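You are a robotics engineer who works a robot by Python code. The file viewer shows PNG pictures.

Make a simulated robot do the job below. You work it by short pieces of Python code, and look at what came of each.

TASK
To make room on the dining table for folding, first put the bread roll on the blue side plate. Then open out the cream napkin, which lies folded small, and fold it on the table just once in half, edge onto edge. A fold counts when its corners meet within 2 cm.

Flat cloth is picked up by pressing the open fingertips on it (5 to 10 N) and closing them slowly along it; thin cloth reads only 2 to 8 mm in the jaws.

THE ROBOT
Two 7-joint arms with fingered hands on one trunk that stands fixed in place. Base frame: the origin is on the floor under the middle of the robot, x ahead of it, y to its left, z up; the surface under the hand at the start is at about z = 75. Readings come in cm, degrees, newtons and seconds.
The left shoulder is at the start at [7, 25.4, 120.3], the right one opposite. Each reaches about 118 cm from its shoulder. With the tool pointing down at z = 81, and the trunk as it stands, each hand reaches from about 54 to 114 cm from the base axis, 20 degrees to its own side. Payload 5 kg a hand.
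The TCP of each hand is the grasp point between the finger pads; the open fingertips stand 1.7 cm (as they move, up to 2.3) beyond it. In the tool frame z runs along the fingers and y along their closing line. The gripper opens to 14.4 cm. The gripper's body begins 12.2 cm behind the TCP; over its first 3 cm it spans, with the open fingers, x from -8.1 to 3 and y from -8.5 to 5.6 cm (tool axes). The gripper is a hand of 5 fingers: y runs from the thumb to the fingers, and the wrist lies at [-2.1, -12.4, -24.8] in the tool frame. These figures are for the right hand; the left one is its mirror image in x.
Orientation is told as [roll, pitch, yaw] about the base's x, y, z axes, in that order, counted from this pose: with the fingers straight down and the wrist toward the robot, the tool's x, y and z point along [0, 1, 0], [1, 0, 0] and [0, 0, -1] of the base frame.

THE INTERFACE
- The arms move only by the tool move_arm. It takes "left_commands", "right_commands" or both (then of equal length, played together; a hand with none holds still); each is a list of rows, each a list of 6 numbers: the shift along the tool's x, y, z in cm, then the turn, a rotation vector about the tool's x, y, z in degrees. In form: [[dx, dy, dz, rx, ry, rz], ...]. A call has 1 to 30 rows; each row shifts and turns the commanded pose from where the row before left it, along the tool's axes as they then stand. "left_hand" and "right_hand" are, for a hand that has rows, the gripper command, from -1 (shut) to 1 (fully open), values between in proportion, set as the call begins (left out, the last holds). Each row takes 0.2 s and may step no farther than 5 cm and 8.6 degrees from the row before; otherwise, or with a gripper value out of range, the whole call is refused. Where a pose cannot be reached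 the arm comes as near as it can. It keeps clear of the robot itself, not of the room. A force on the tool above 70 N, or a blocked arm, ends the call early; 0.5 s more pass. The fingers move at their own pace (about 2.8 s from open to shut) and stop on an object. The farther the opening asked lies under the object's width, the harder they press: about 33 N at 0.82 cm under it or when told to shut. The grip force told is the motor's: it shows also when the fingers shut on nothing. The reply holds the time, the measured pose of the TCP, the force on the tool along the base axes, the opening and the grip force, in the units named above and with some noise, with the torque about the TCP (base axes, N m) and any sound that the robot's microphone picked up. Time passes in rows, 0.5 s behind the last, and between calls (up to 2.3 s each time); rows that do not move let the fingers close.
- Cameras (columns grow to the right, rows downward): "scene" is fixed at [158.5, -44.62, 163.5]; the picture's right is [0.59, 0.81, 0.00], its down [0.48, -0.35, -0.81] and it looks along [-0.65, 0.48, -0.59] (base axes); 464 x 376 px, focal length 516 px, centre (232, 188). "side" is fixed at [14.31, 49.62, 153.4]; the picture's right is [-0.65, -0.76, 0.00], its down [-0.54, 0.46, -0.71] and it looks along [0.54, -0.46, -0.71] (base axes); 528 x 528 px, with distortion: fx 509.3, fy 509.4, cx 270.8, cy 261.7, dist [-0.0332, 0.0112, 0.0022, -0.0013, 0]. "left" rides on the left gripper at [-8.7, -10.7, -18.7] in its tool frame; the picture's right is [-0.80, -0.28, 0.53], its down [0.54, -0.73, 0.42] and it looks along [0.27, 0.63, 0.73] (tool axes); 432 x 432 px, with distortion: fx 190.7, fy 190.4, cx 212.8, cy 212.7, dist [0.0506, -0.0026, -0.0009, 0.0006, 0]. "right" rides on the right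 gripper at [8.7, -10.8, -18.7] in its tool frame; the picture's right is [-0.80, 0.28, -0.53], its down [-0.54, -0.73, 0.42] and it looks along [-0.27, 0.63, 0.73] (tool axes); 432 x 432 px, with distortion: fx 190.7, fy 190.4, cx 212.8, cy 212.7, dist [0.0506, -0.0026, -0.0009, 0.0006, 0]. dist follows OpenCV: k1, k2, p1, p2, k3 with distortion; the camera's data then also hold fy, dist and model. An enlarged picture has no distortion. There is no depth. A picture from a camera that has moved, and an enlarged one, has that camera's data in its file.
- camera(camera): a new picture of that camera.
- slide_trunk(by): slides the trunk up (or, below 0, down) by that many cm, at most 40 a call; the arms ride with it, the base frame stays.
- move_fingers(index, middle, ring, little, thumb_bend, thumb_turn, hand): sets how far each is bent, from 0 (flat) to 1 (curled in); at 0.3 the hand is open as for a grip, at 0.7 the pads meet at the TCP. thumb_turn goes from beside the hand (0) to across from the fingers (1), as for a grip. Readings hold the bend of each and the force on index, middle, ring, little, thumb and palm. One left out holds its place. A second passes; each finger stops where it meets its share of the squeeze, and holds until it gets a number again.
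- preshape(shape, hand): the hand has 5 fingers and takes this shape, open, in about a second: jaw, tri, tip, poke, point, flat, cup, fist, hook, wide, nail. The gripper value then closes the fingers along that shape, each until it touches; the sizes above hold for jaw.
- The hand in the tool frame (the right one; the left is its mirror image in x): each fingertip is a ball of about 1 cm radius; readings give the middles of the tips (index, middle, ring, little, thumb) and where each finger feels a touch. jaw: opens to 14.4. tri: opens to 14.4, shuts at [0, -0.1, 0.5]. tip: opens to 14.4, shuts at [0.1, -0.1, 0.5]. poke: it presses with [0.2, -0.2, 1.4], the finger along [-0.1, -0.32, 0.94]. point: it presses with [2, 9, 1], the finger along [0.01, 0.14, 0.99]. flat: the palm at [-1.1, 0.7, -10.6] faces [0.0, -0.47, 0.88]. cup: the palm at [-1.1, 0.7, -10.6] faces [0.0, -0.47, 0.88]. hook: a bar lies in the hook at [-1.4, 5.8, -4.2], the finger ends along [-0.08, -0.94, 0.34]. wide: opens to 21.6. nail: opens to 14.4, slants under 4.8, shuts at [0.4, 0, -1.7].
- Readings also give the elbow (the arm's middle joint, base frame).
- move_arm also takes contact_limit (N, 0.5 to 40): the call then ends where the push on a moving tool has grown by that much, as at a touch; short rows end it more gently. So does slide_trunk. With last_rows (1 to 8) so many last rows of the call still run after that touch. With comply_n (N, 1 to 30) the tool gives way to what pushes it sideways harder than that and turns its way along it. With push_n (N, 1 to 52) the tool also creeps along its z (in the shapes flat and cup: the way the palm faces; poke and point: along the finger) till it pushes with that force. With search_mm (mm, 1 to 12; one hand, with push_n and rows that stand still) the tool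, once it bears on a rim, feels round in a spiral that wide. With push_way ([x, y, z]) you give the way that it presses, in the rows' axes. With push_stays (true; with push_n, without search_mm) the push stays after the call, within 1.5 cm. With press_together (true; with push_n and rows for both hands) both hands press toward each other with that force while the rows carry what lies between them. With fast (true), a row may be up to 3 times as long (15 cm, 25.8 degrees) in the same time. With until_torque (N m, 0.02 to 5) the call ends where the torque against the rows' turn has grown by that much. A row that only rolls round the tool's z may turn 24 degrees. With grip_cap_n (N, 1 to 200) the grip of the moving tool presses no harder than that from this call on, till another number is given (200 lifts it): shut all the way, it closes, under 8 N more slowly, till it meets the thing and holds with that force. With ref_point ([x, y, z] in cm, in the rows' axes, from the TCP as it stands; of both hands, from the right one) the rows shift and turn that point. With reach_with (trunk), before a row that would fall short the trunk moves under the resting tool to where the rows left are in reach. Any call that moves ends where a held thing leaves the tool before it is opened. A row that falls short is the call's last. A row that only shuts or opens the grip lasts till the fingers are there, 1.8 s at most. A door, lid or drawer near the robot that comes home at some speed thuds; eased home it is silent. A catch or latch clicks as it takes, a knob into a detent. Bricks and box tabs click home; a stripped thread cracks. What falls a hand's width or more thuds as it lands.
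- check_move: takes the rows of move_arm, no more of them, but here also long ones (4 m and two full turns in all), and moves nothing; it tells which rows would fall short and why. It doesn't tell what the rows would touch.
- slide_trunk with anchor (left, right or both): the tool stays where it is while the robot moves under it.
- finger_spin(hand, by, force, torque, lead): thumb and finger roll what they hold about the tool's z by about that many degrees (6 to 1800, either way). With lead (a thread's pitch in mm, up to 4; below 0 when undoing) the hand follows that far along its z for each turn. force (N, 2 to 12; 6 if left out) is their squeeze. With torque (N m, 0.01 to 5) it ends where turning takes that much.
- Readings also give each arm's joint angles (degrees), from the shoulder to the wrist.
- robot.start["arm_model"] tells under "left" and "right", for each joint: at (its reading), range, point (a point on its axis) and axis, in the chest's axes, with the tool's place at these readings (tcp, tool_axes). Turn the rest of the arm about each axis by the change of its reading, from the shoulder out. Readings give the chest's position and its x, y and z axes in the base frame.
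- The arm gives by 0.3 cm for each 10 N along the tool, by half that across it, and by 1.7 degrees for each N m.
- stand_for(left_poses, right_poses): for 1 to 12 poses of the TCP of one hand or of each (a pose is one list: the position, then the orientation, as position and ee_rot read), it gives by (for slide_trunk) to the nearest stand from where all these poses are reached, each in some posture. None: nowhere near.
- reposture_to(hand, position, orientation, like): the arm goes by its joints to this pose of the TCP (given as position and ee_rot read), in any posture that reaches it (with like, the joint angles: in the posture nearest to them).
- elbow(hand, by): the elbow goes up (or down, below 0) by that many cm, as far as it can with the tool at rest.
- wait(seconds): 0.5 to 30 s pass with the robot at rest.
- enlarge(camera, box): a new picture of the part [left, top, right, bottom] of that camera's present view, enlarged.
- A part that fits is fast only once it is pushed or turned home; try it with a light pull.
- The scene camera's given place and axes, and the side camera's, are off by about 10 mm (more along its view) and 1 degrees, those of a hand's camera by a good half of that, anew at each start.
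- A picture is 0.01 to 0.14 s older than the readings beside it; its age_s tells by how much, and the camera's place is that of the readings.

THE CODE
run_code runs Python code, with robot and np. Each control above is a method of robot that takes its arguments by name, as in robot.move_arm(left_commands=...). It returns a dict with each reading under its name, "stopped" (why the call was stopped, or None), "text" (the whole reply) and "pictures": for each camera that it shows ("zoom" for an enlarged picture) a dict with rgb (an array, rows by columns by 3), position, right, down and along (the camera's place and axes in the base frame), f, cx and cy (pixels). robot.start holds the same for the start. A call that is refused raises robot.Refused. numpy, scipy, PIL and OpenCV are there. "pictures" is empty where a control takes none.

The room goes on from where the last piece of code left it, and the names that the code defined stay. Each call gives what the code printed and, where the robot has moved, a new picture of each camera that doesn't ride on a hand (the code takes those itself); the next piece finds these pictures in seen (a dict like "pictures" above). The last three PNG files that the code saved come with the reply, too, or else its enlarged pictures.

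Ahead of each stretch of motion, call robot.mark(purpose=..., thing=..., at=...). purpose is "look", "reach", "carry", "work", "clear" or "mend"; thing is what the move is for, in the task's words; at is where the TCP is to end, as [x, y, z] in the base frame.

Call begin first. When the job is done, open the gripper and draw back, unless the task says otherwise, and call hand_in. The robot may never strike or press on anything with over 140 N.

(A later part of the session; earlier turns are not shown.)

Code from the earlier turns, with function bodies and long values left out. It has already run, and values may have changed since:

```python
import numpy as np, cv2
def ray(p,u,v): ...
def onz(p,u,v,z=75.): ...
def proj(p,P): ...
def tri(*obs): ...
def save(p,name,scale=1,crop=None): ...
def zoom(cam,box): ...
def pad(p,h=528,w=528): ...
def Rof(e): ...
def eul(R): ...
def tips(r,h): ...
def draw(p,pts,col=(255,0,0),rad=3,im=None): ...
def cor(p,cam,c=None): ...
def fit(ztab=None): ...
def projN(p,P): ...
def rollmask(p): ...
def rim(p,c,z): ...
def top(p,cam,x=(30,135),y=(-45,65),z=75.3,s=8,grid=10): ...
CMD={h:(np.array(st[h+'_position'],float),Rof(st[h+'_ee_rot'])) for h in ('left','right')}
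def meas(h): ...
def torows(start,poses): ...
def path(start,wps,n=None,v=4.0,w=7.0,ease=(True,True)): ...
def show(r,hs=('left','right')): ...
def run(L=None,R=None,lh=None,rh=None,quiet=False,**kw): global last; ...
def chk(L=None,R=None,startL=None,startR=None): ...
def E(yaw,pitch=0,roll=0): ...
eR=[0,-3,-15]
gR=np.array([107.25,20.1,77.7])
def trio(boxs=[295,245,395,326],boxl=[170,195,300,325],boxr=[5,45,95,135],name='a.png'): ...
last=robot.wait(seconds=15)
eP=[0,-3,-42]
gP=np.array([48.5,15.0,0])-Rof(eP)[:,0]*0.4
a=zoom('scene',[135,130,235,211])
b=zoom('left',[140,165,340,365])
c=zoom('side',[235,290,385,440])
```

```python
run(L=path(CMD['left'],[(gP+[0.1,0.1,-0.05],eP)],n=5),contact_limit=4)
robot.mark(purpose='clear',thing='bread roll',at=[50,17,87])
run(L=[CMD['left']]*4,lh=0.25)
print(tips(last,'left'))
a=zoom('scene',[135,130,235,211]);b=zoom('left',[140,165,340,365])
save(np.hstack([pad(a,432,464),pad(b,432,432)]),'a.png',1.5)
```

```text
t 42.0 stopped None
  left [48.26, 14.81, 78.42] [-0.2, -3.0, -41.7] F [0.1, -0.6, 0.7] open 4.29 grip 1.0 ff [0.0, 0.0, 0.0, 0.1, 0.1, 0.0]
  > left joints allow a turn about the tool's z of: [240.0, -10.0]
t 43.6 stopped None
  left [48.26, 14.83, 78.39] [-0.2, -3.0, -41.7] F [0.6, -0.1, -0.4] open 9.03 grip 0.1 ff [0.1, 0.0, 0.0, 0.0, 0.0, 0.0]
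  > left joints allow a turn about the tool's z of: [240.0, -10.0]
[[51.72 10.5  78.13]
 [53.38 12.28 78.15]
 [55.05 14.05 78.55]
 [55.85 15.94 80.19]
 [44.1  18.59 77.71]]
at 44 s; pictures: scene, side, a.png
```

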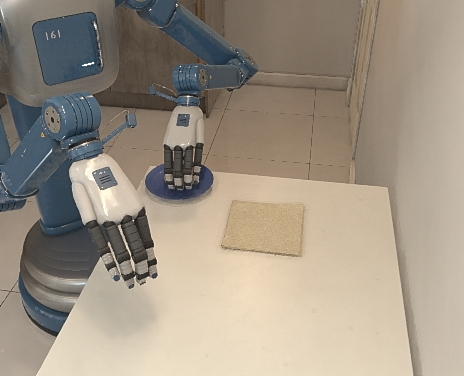

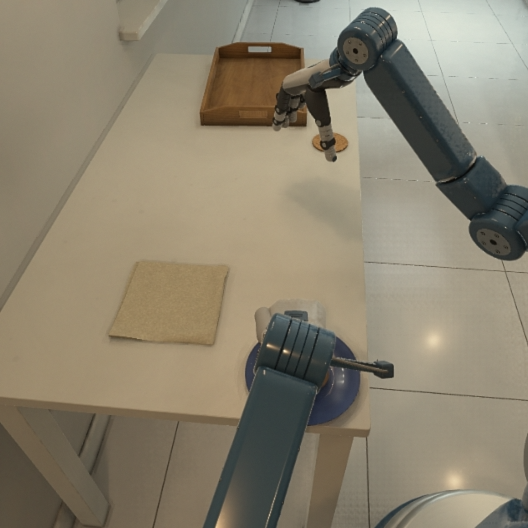

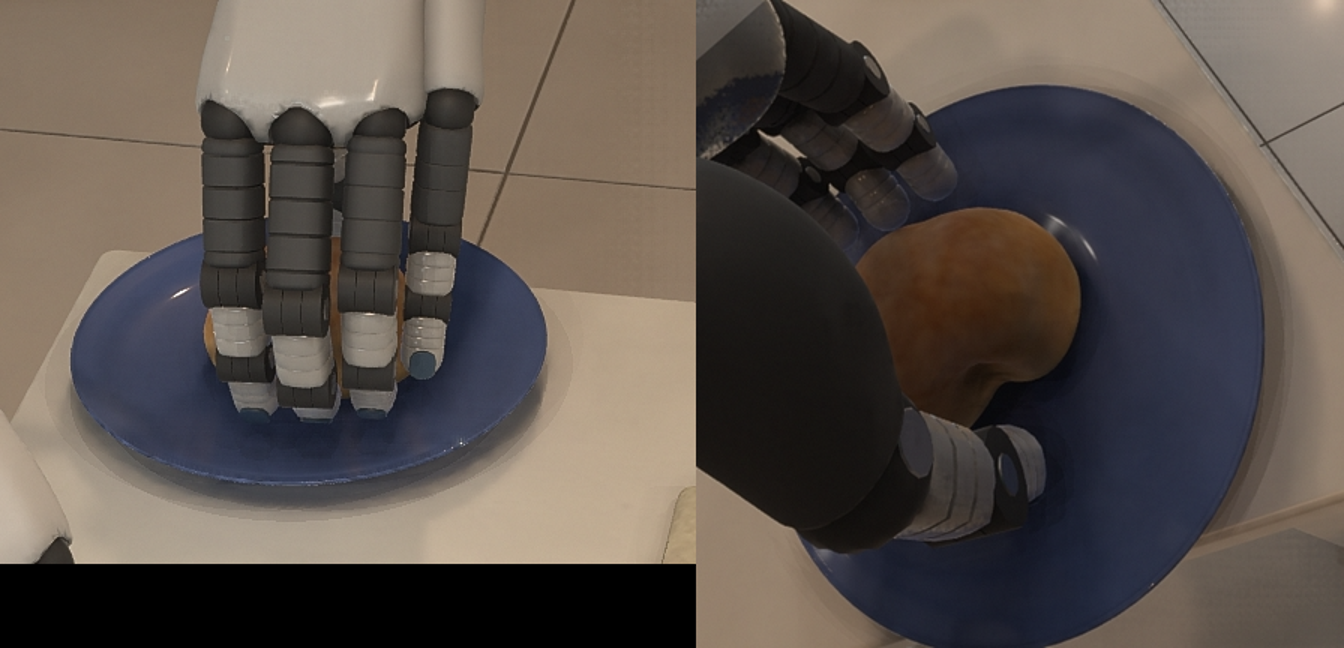

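```python
C0=np.array([91.7,22.84,0]);yw=45.5
eC=[0,0,yw];RC=Rof(eC)
gC=C0-4.3*RC[:,1]+2.6*RC[:,0];gC[2]=77.2
print(gC)
Lp=path(CMD['left'],[(gP+[0.4,0.4,6],eP),([53,21,89.5],[0,-2,-36]),([69,42,91],[0,0,-20])])
Rp=path(CMD['right'],[([86,8,88],[0,0,30]),(gC+[0,-.7,4.5],[0,0,44]),(gC+[0,0,1.8],eC)])
print(len(Lp),len(Rp))
n=max(len(Lp),len(Rp))
Rp=path(CMD['right'],[([86,8,88],[0,0,30]),(gC+[0,-.7,4.5],[0,0,44]),(gC+[0,0,1.8],eC)],n=n+1)
robot.mark(purpose='reach',thing='cream napkin',at=list(map(float,gC)))
run(L=Lp,R=Rp,rh=-0.3)
print(last['right_fingertips'],tips(last,'right'))
a=zoom('scene',[245,200,335,273]);b=zoom('right',[140,200,280,340]);pl=robot.camera(camera='left')['pictures']['left']
T=tips(last,'right');T2=T.copy();T2[:,2]=75.7
save(np.hstack([pad(draw(cor(a,'scene'),T2),432,464),pad(draw(cor(b,'right'),T2),432,432),pad(pl,432,432)]),'a.png',1.3)
```

```text
[86.83 21.6  77.2 ]
13 13
t 47.6 stopped None
  left [69.01, 41.94, 90.82] [-0.2, 0.0, -19.8] F [-0.1, 0.0, -0.5] open 9.01 grip 0.0 ff [0.0, 0.0, 0.1, 0.0, 0.0, 0.0]
  right [86.78, 21.55, 79.37] [-0.3, -0.2, 45.6] F [-0.2, 0.4, 0.1] open 5.12 grip 0.1 ff [0.0, 0.0, 0.0, 0.0, 0.0, 0.1]
  > left joints allow a turn about the tool's z of: [190.0, -150.0]
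  > right joints allow a turn about the tool's z of: [80.0, -40.0]
[[0.77, 3.5, 0.51], [-1.51, 3.55, 0.62], [-3.93, 3.64, -0.07], [-6.0, 3.86, -1.71], [0.03, -3.79, 0.39]] [[88.68 24.59 78.87]
 [90.35 23.03 78.77]
 [92.13 21.4  79.47]
 [93.76 20.11 81.12]
 [84.11 18.86 78.97]]
at 48 s; pictures: scene, side, a.png
```

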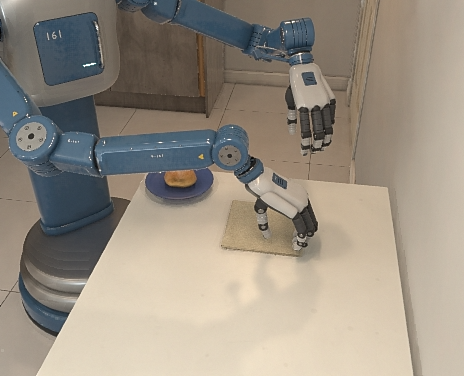

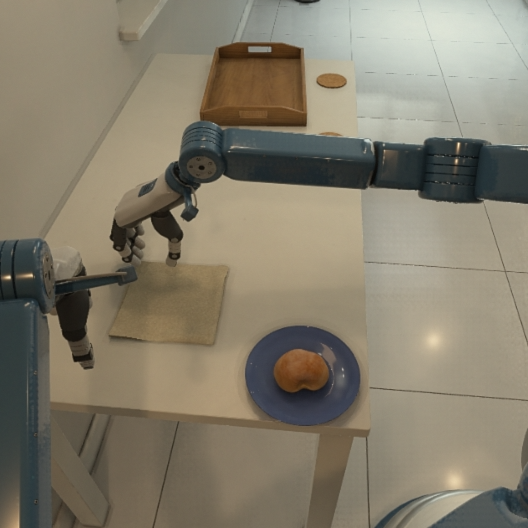

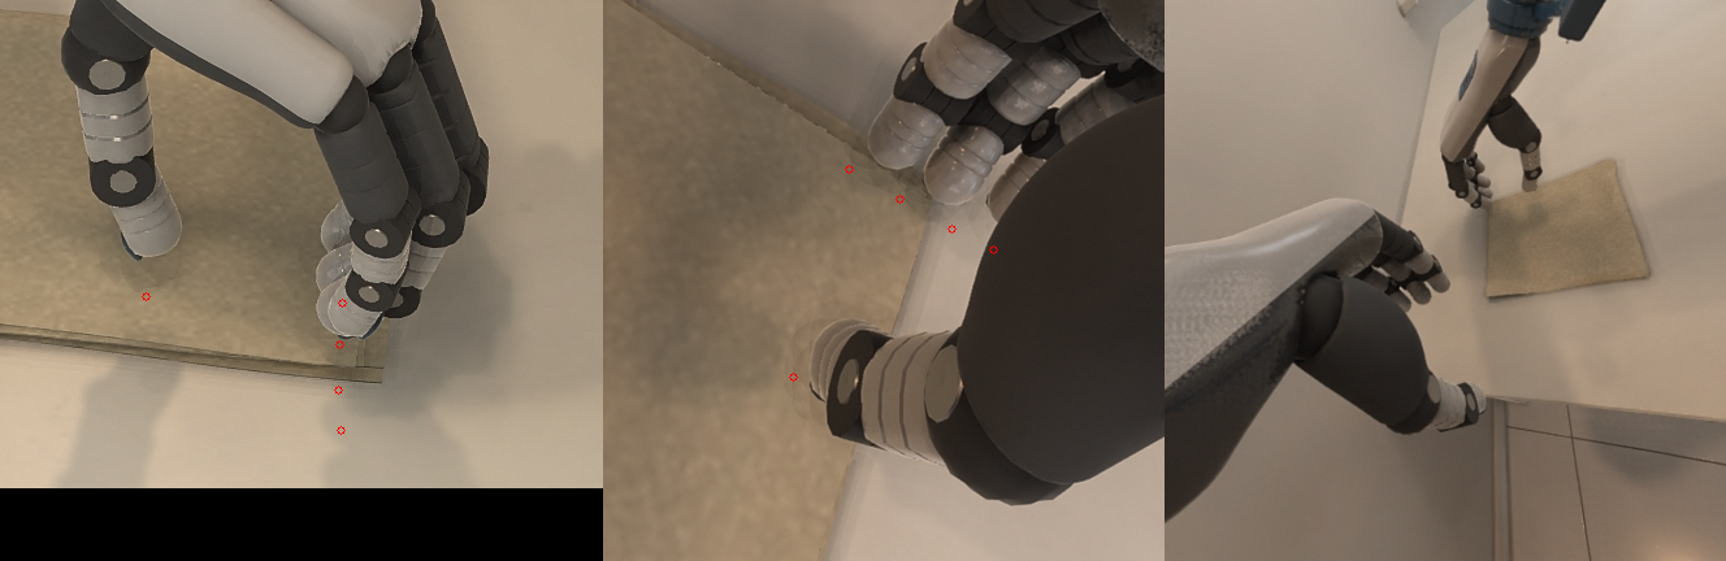

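```python
gC2=gC-0.15*RC[:,1]
p0=CMD['right'][0].copy()
ps=[(np.r_[gC2[:2],z],RC) for z in (78.5,78.0,77.7,77.45,77.25,77.05,76.9,76.75,76.6,76.45)]
run(R=ps,contact_limit=2.0)
last=robot.wait(seconds=0.6);show(last,['right']);print(last['right_mean force'],tips(last,'right'))
def look_pinch(h='right',half=9,name='a.png',ctr=None,scale=1.3,extra=None):
    P=np.array(last[h+'_position'])+Rof(last[h+'_ee_rot'])[:,2]*1.0 if ctr is None else np.array(ctr,float)
    ims=[];out={}
    for cam in (extra or ['scene','side','left','right']):
        p=robot.camera(camera=cam)['pictures'][cam];q=cor(p,cam);uv=projN(q,P)[0];H,W=p['rgb'].shape[:2]
        r=half*p['f']/max(1,(P-q['position'])@q['along']);r=min(r,min(H,W)/2-1);ry=r*H/W
        if not(0<uv[0]<W and 0<uv[1]<H): continue
        cx=np.clip(uv[0],r,W-r);cy=np.clip(uv[1],ry,H-ry)
        z=zoom(cam,[cx-r,cy-ry,cx+r,cy+ry]);out[cam]=z
        ims.append(cv2.resize(z['rgb'],(528,int(528*H/W)),interpolation=cv2.INTER_CUBIC))
    ims=[pad(i) for i in ims]
    if len(ims)==4: im=np.vstack([np.hstack(ims[:2]),np.hstack(ims[2:])])
    else: im=np.hstack(ims)
    save(im,name,scale);return out
o=look_pinch()
```

```text
t 50.5 stopped stopped in row 10 (right hand): the force on the tool changed by as much as was asked; the commanded pose now lies on the row's line, as far along as the tool got
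  right [86.74, 21.43, 76.83] [-0.3, -0.1, 45.6] F [-1.4, -0.1, 0.2] open 5.17 grip 0.0 ff [0.1, 0.0, 0.0, 0.1, 0.0, 0.0]
  > right joints allow a turn about the tool's z of: [80.0, -40.0]
  > stopped in row 10 (right hand): the force on the tool changed by as much as was asked; the commanded pose now lies on the row's line, as far along as the tool got
t 51.1 stopped None
  right [86.74, 21.42, 76.82] [-0.3, -0.1, 45.6] F [0.0, 0.7, 1.5] open 5.17 grip 0.0 ff [0.0, 0.0, 0.0, 0.0, 0.0, 0.0]
[-0.25, -0.31, 0.92] [[88.64 24.46 76.31]
 [90.22 22.86 76.32]
 [92.09 21.27 76.92]
 [93.72 19.98 78.57]
 [84.07 18.73 76.42]]
at 51 s; pictures: scene, side, a.png
```

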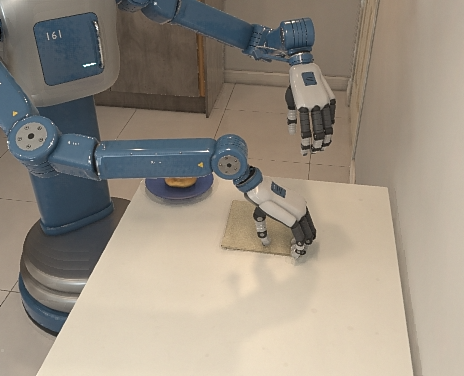

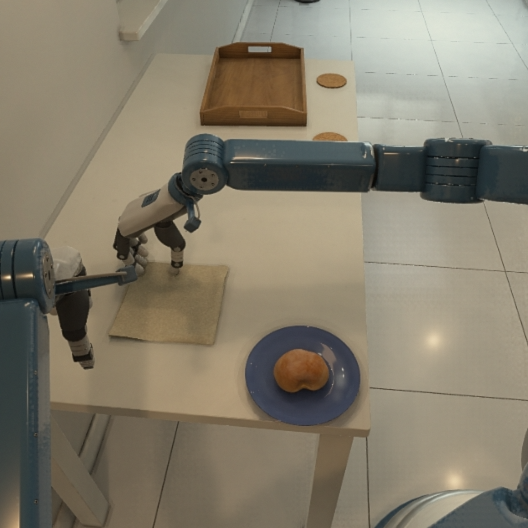

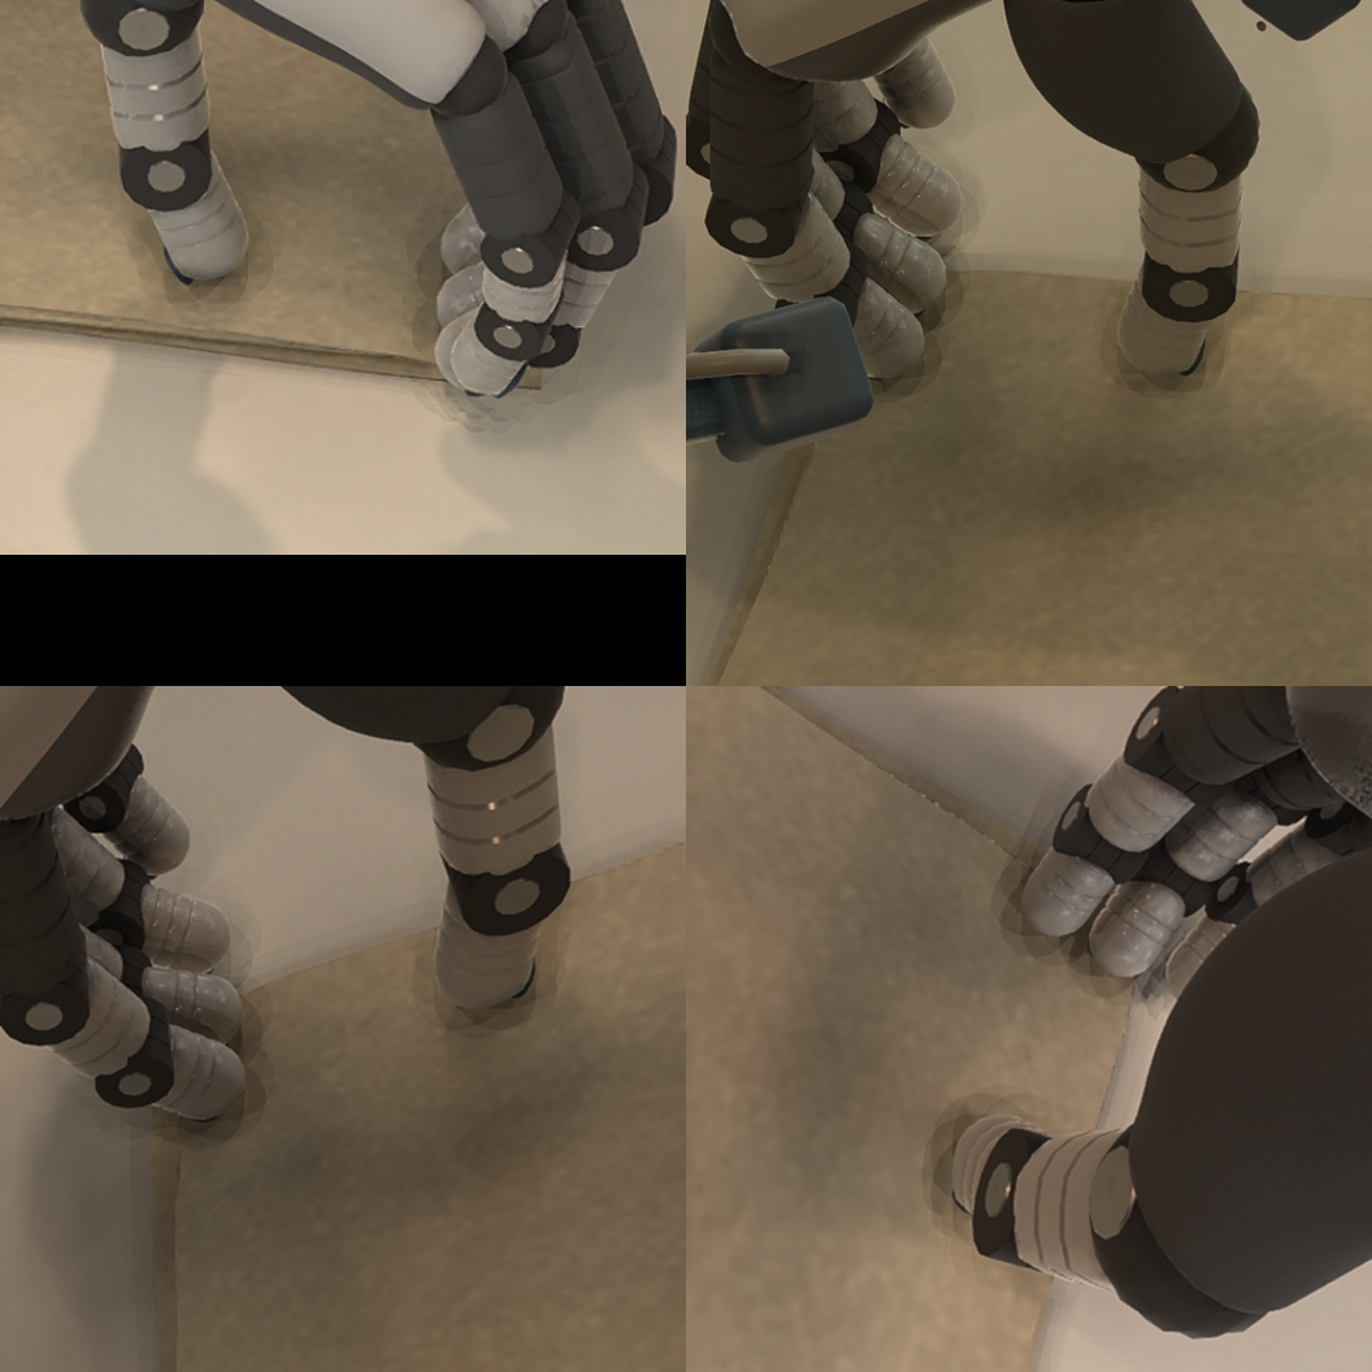

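```python
robot.mark(purpose='work',thing='cream napkin',at=[85.0,19.6,76.8])
def pinch_step(g,shift,push=2.0,h='right',n=3,**kw):
    global last
    rows=[[0,-shift/n,0,0,0,0] for _ in range(n)]
    a={h+'_commands':rows,h+'_hand':g}
    if push: a['push_n']=push
    last=robot.move_arm(**a,**kw);CMD[h]=meas(h);show(last,[h]);print(tips(last,h)[[0,1,4]],last[h+'_bend'])
pinch_step(-0.52,0.9,push=2.0)
o=look_pinch()
```

```text
t 52.2 stopped None
  right [85.95, 20.91, 76.68] [-0.3, -0.2, 45.6] F [-0.6, -1.3, 0.1] open 3.07 grip 16.9 ff [0.0, 0.1, 0.0, 0.1, 0.1, 0.0]
  > right joints allow a turn about the tool's z of: [90.0, -40.0]
[[86.58 22.66 76.49]
 [88.56 21.45 76.24]
 [85.44 20.66 77.04]] [0.69, 0.64, 0.62, 0.63, 0.83, 1.0]
at 52 s; pictures: scene, side, a.png
```

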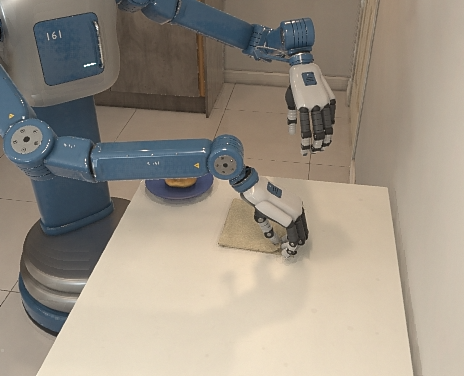

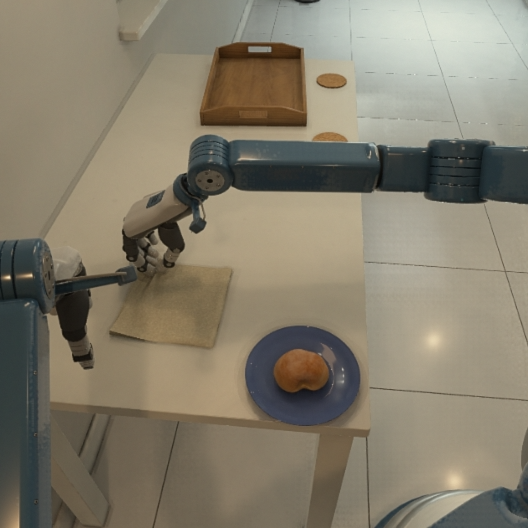

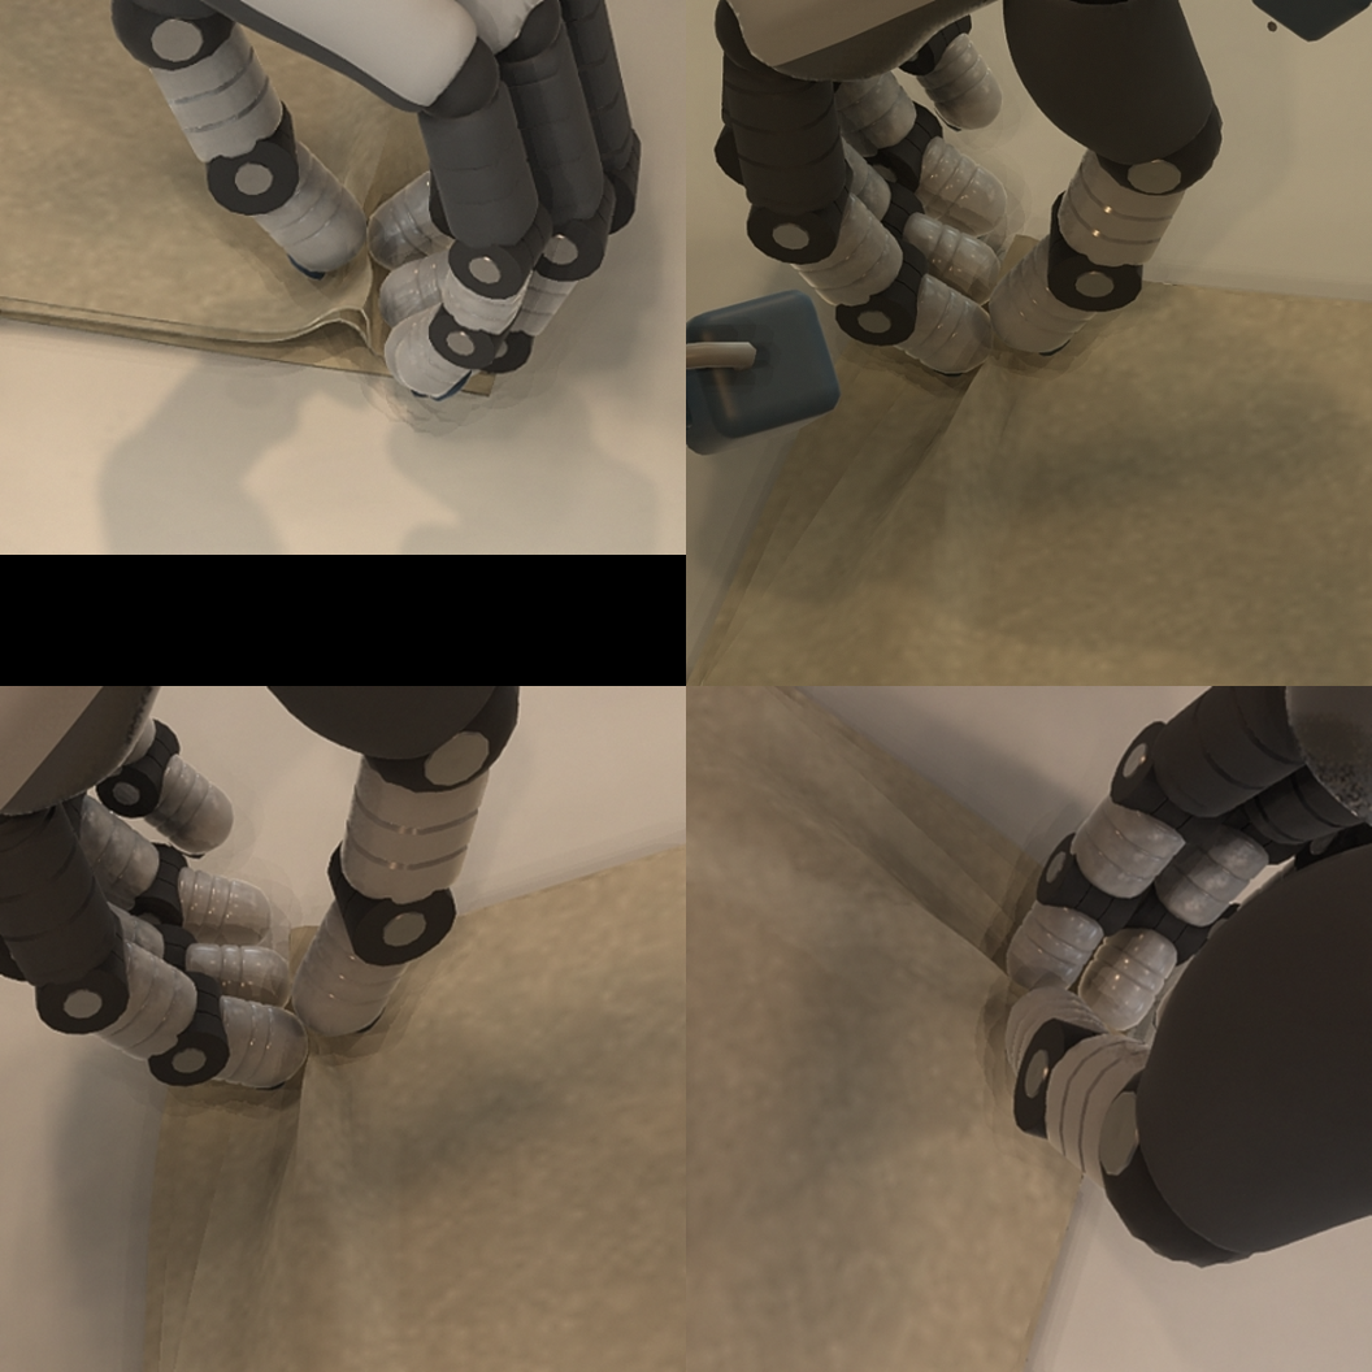

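```python
a=zoom('scene',[255,226,305,266]);save(a,'a.png',3)
b=zoom('right',[160,235,230,305]);c=zoom('left',[225,145,290,210])
save(np.hstack([b['rgb'],c['rgb']]),'b.png',1.8)
print(last['text'])
```

```text
t: 52.2
left_position: [69.02, 41.95, 90.8]
left_ee_rot: [-0.2, 0.0, -19.8]
left_ft_force: [-0.3, 0.6, 0.2]
left_wrist_torque: [-0.02, -0.01, -0.01]
left_opening: 9.01
left_gripper_force: 0.1
left_shape: jaw
left_bend: [0.45, 0.45, 0.45, 0.47, 0.45, 0.99]
left_finger forces: [0.1, 0.0, 0.0, 0.0, 0.1, 0.0]
left_fingertips: [[-0.93, 5.44, 0.55], [1.51, 5.5, 0.52], [3.93, 5.59, 0.12], [5.91, 5.06, -1.49], [0.04, -5.63, 0.39]]
left_joint angles: [26.5, 58.7, -13.6, 113.5, 62.7, -77.9, 9.4]
left_elbow: [21.06, 65.05, 99.52]
right_position: [85.95, 20.91, 76.68]
right_ee_rot: [-0.3, -0.2, 45.6]
right_ft_force: [-0.6, -1.3, 0.1]
right_wrist_torque: [0.02, 0.02, 0.01]
right_opening: 3.07
right_gripper_force: 16.9
right_shape: jaw
right_bend: [0.69, 0.64, 0.62, 0.63, 0.83, 1.0]
right_finger forces: [0.0, 0.1, 0.0, 0.1, 0.1, 0.0]
right_fingertips: [[0.77, 1.69, 0.19], [-1.49, 2.21, 0.46], [-3.8, 2.35, -0.01], [-6.05, 2.67, -1.7], [0.19, -0.53, -0.36]]
right_joint angles: [64.7, 0.6, -69.0, 59.8, 51.9, -56.6, 9.4]
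right_elbow: [49.87, -22.65, 101.43]
right joints allow a turn about the tool's z of: [90.0, -40.0]
trunk travel left (down, up): [-29.9, 64.1]
chest position: [0.76, 0.41, 120.17]
chest axes: [[1.0, 0.0, -0.0058], [0.0, 1.0, -0.0028], [0.0058, 0.0028, 1.0]]
at 53 s; pictures: a.png, b.png
```

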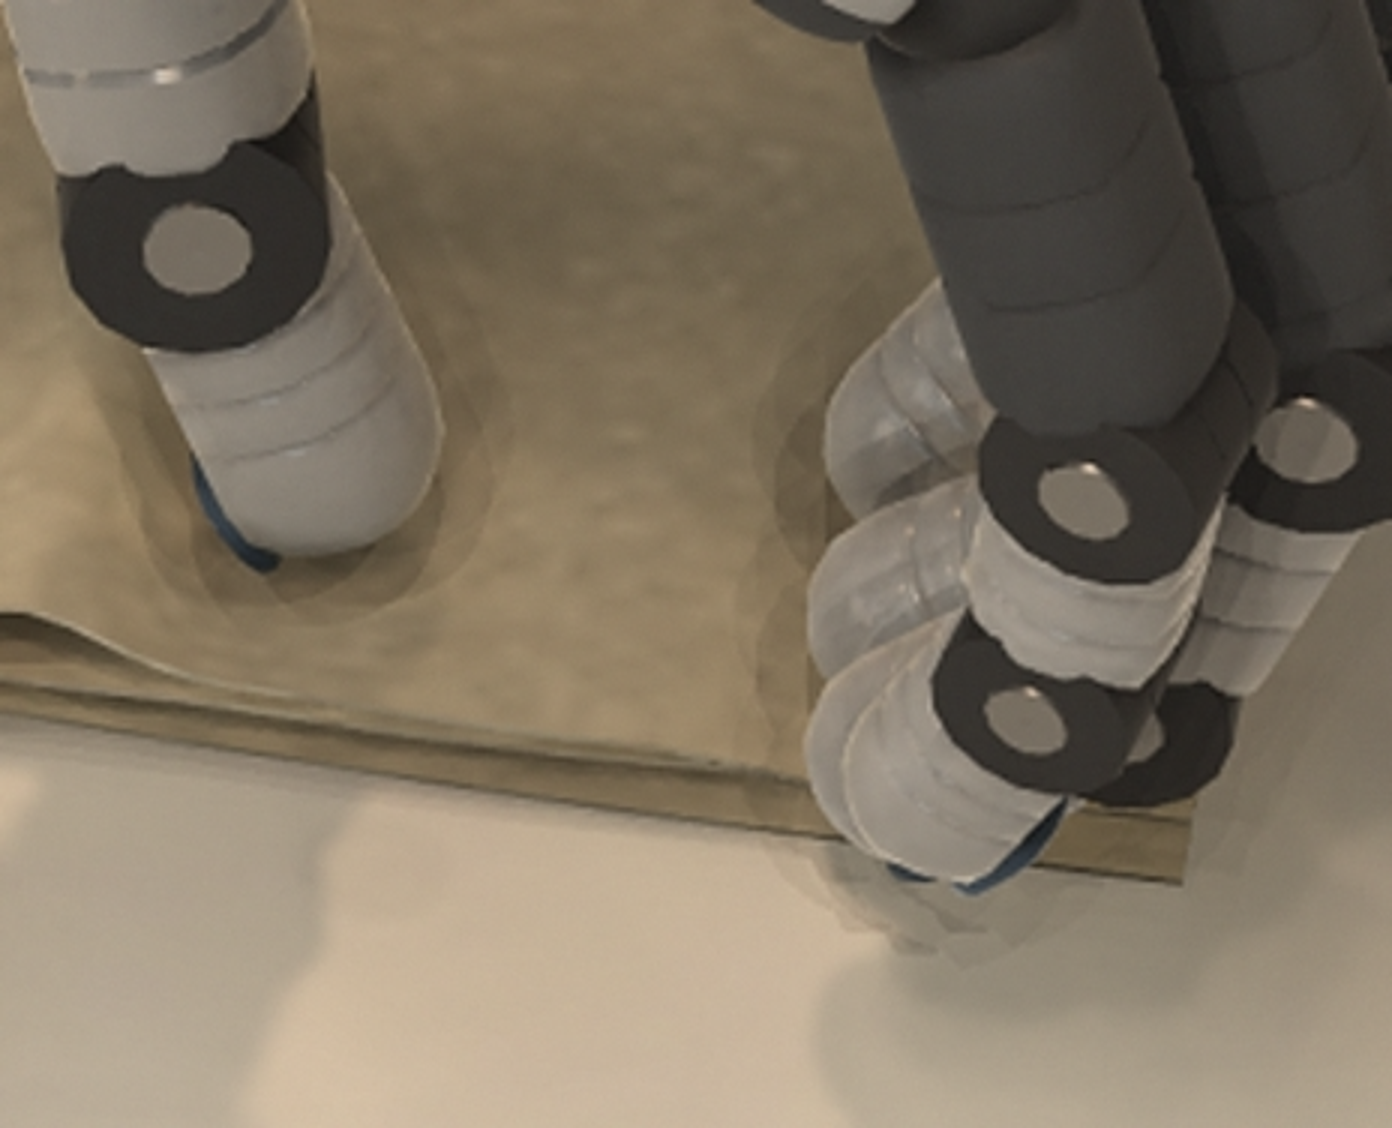

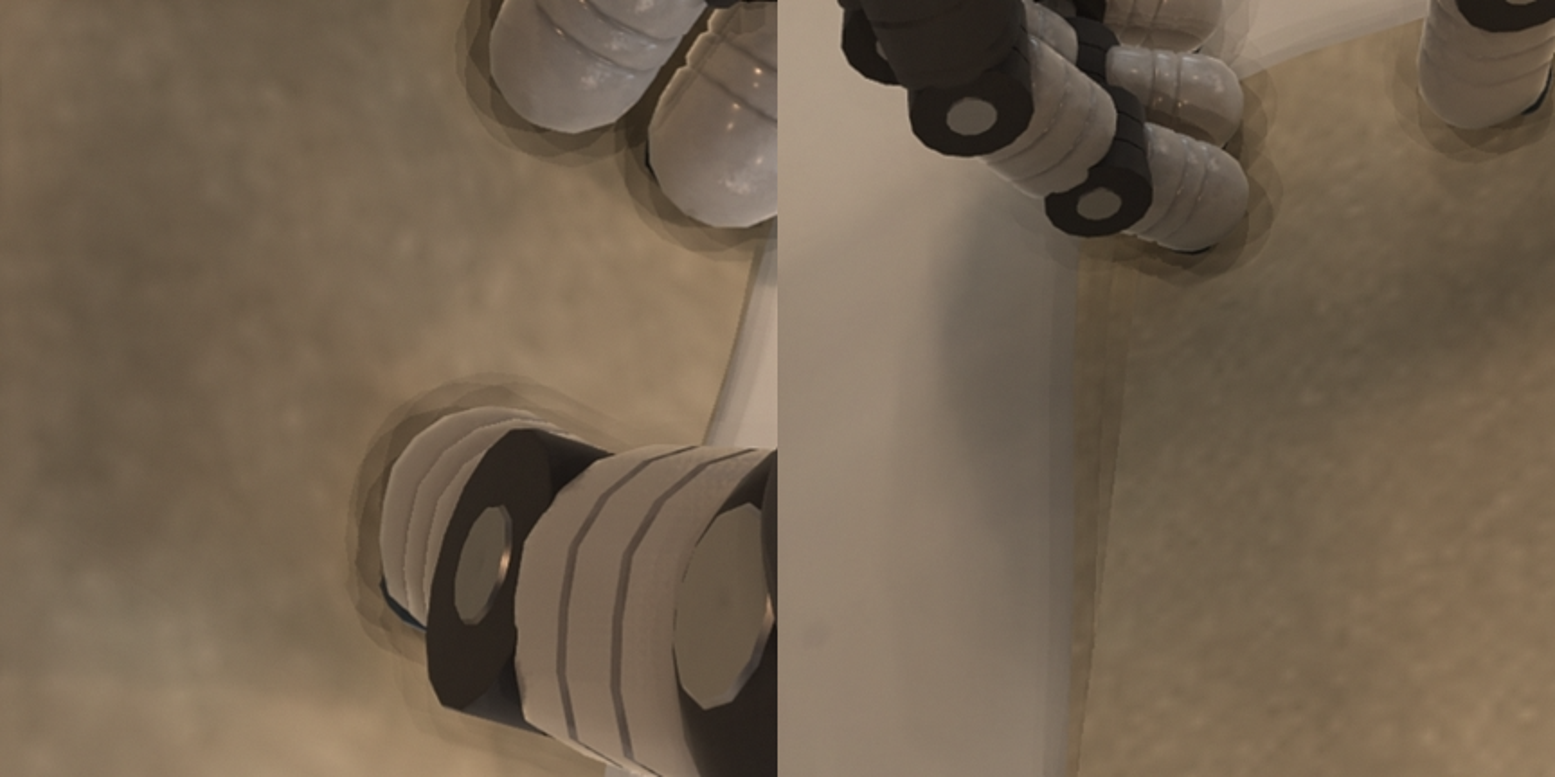

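```python
last=robot.wait(seconds=0.5);show(last,['right']);print(last['right_mean force'],tips(last,'right'),last['right_bend'],last['right_fingertips'])
a=zoom('scene',[212,185,322,274]);save(a,'a.png',2.5)
b=zoom('right',[90,160,250,320]);c=zoom('left',[225,110,385,270])
save(np.hstack([b['rgb'],c['rgb']]),'b.png',1.8)
```

```text
t 53.7 stopped None
  right [85.92, 20.83, 76.87] [-0.3, -0.1, 45.6] F [-0.4, 0.1, 1.9] open 3.55 grip 0.0 ff [0.1, 0.0, 0.0, 0.1, 0.1, 0.1]
[-0.12, -0.22, 1.94] [[87.27 23.47 76.35]
 [88.85 21.71 76.39]
 [90.67 20.12 76.88]
 [92.4  18.79 78.6 ]
 [83.92 18.81 76.45]] [0.6, 0.61, 0.6, 0.6, 0.6, 1.0] [[0.89, 2.83, 0.52], [-1.48, 2.68, 0.49], [-3.89, 2.81, 0.02], [-6.06, 3.08, -1.69], [0.02, -2.84, 0.41]]
at 54 s; pictures: scene, side, a.png, b.png
```

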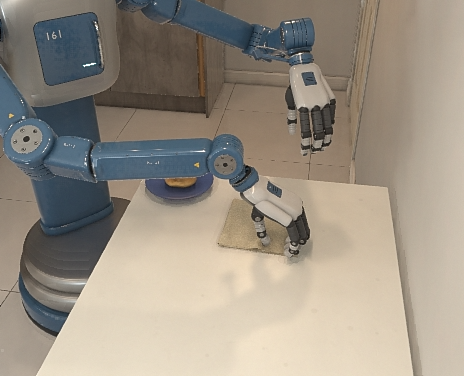

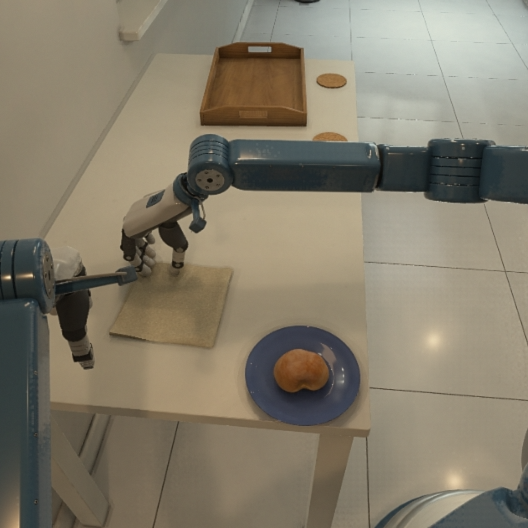

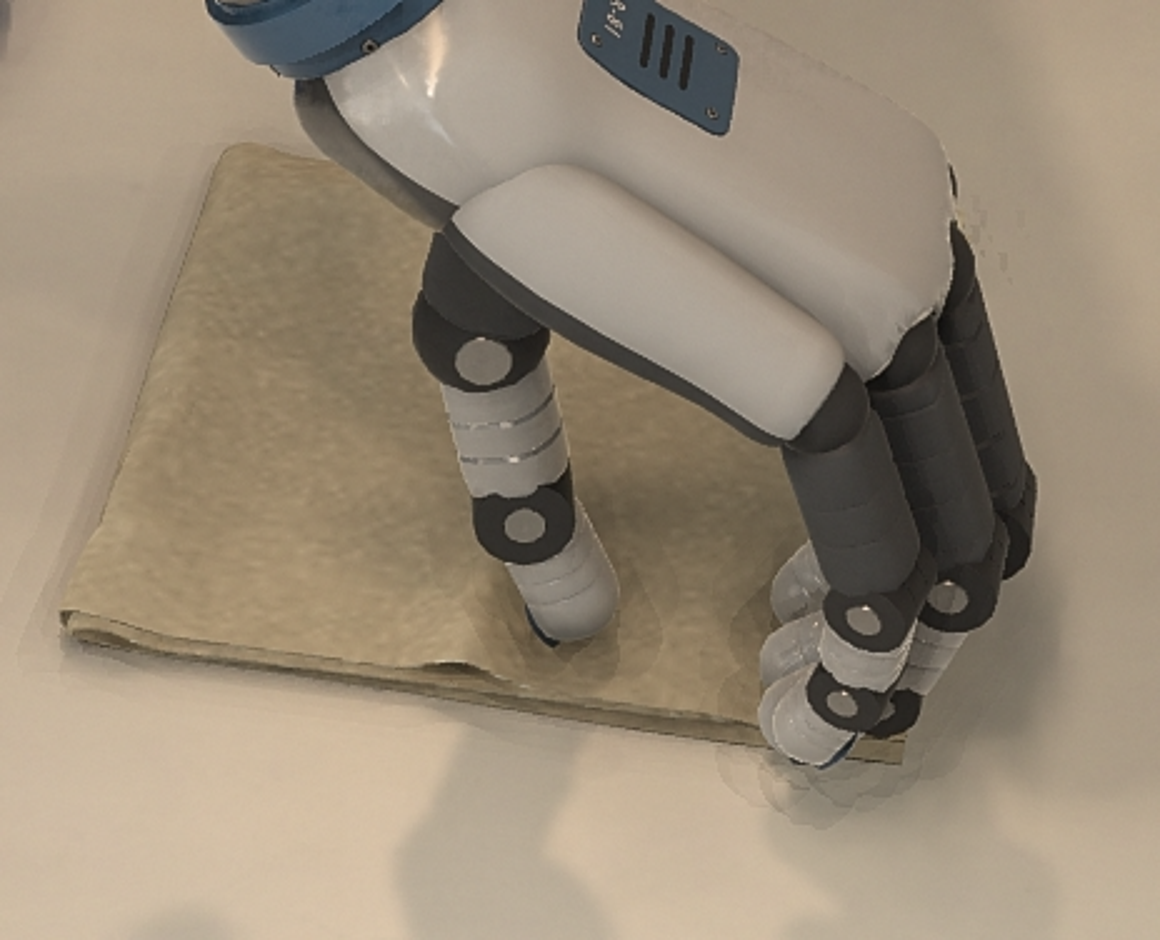

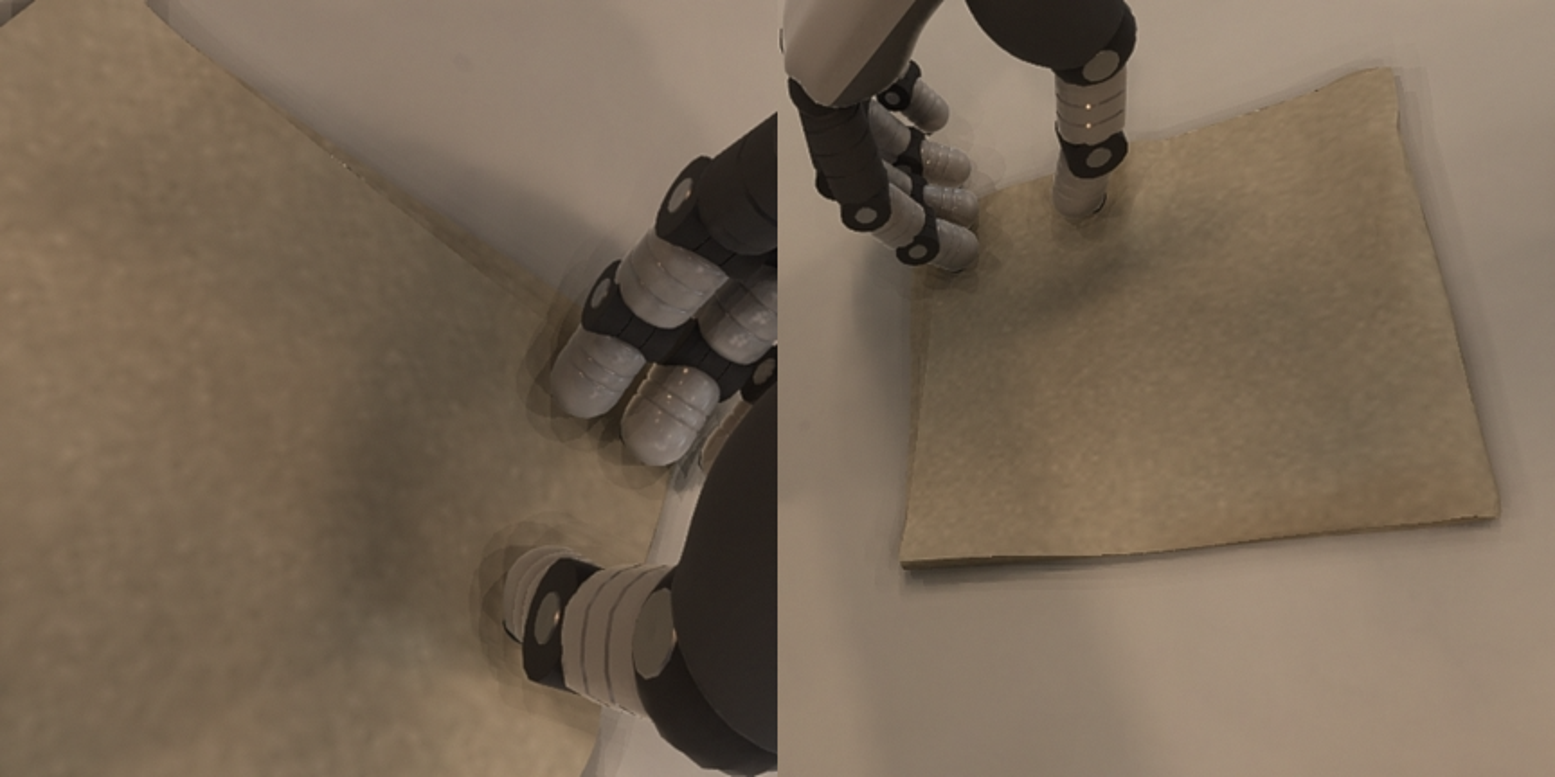

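```python
rows=[[0,-0.3,0,0,0,0]]*5+[[0,0,0,0,0,0]]*4
last=robot.move_arm(right_commands=rows,right_hand=-1,push_n=3,grip_cap_n=7.5);CMD['right']=meas('right');show(last,['right'])
print(tips(last,'right'),last['right_bend'],last['right_fingertips'])
o=look_pinch(half=7)
a=zoom('scene',[250,226,300,266]);save(a,'b.png',2.5)
```

```text
t 56.0 stopped None
  right [85.04, 19.8, 76.91] [-0.3, -0.1, 45.6] F [0.0, -0.7, 3.0] open 0.0 grip 7.4 ff [0.0, 0.0, 0.0, 0.1, 0.1, 0.0]
  > right joints allow a turn about the tool's z of: [90.0, -50.0]
[[84.84 20.88 76.23]
 [86.53 19.17 76.41]
 [87.99 17.21 76.8 ]
 [89.74 15.92 78.6 ]
 [84.18 18.81 76.39]] [0.69, 0.71, 0.71, 0.71, 0.7, 1.0] [[0.9, 0.63, 0.68], [-1.5, 0.59, 0.51], [-3.92, 0.21, 0.13], [-6.08, 0.52, -1.66], [-0.08, -1.31, 0.52]]
at 56 s; pictures: scene, side, a.png, b.png
```

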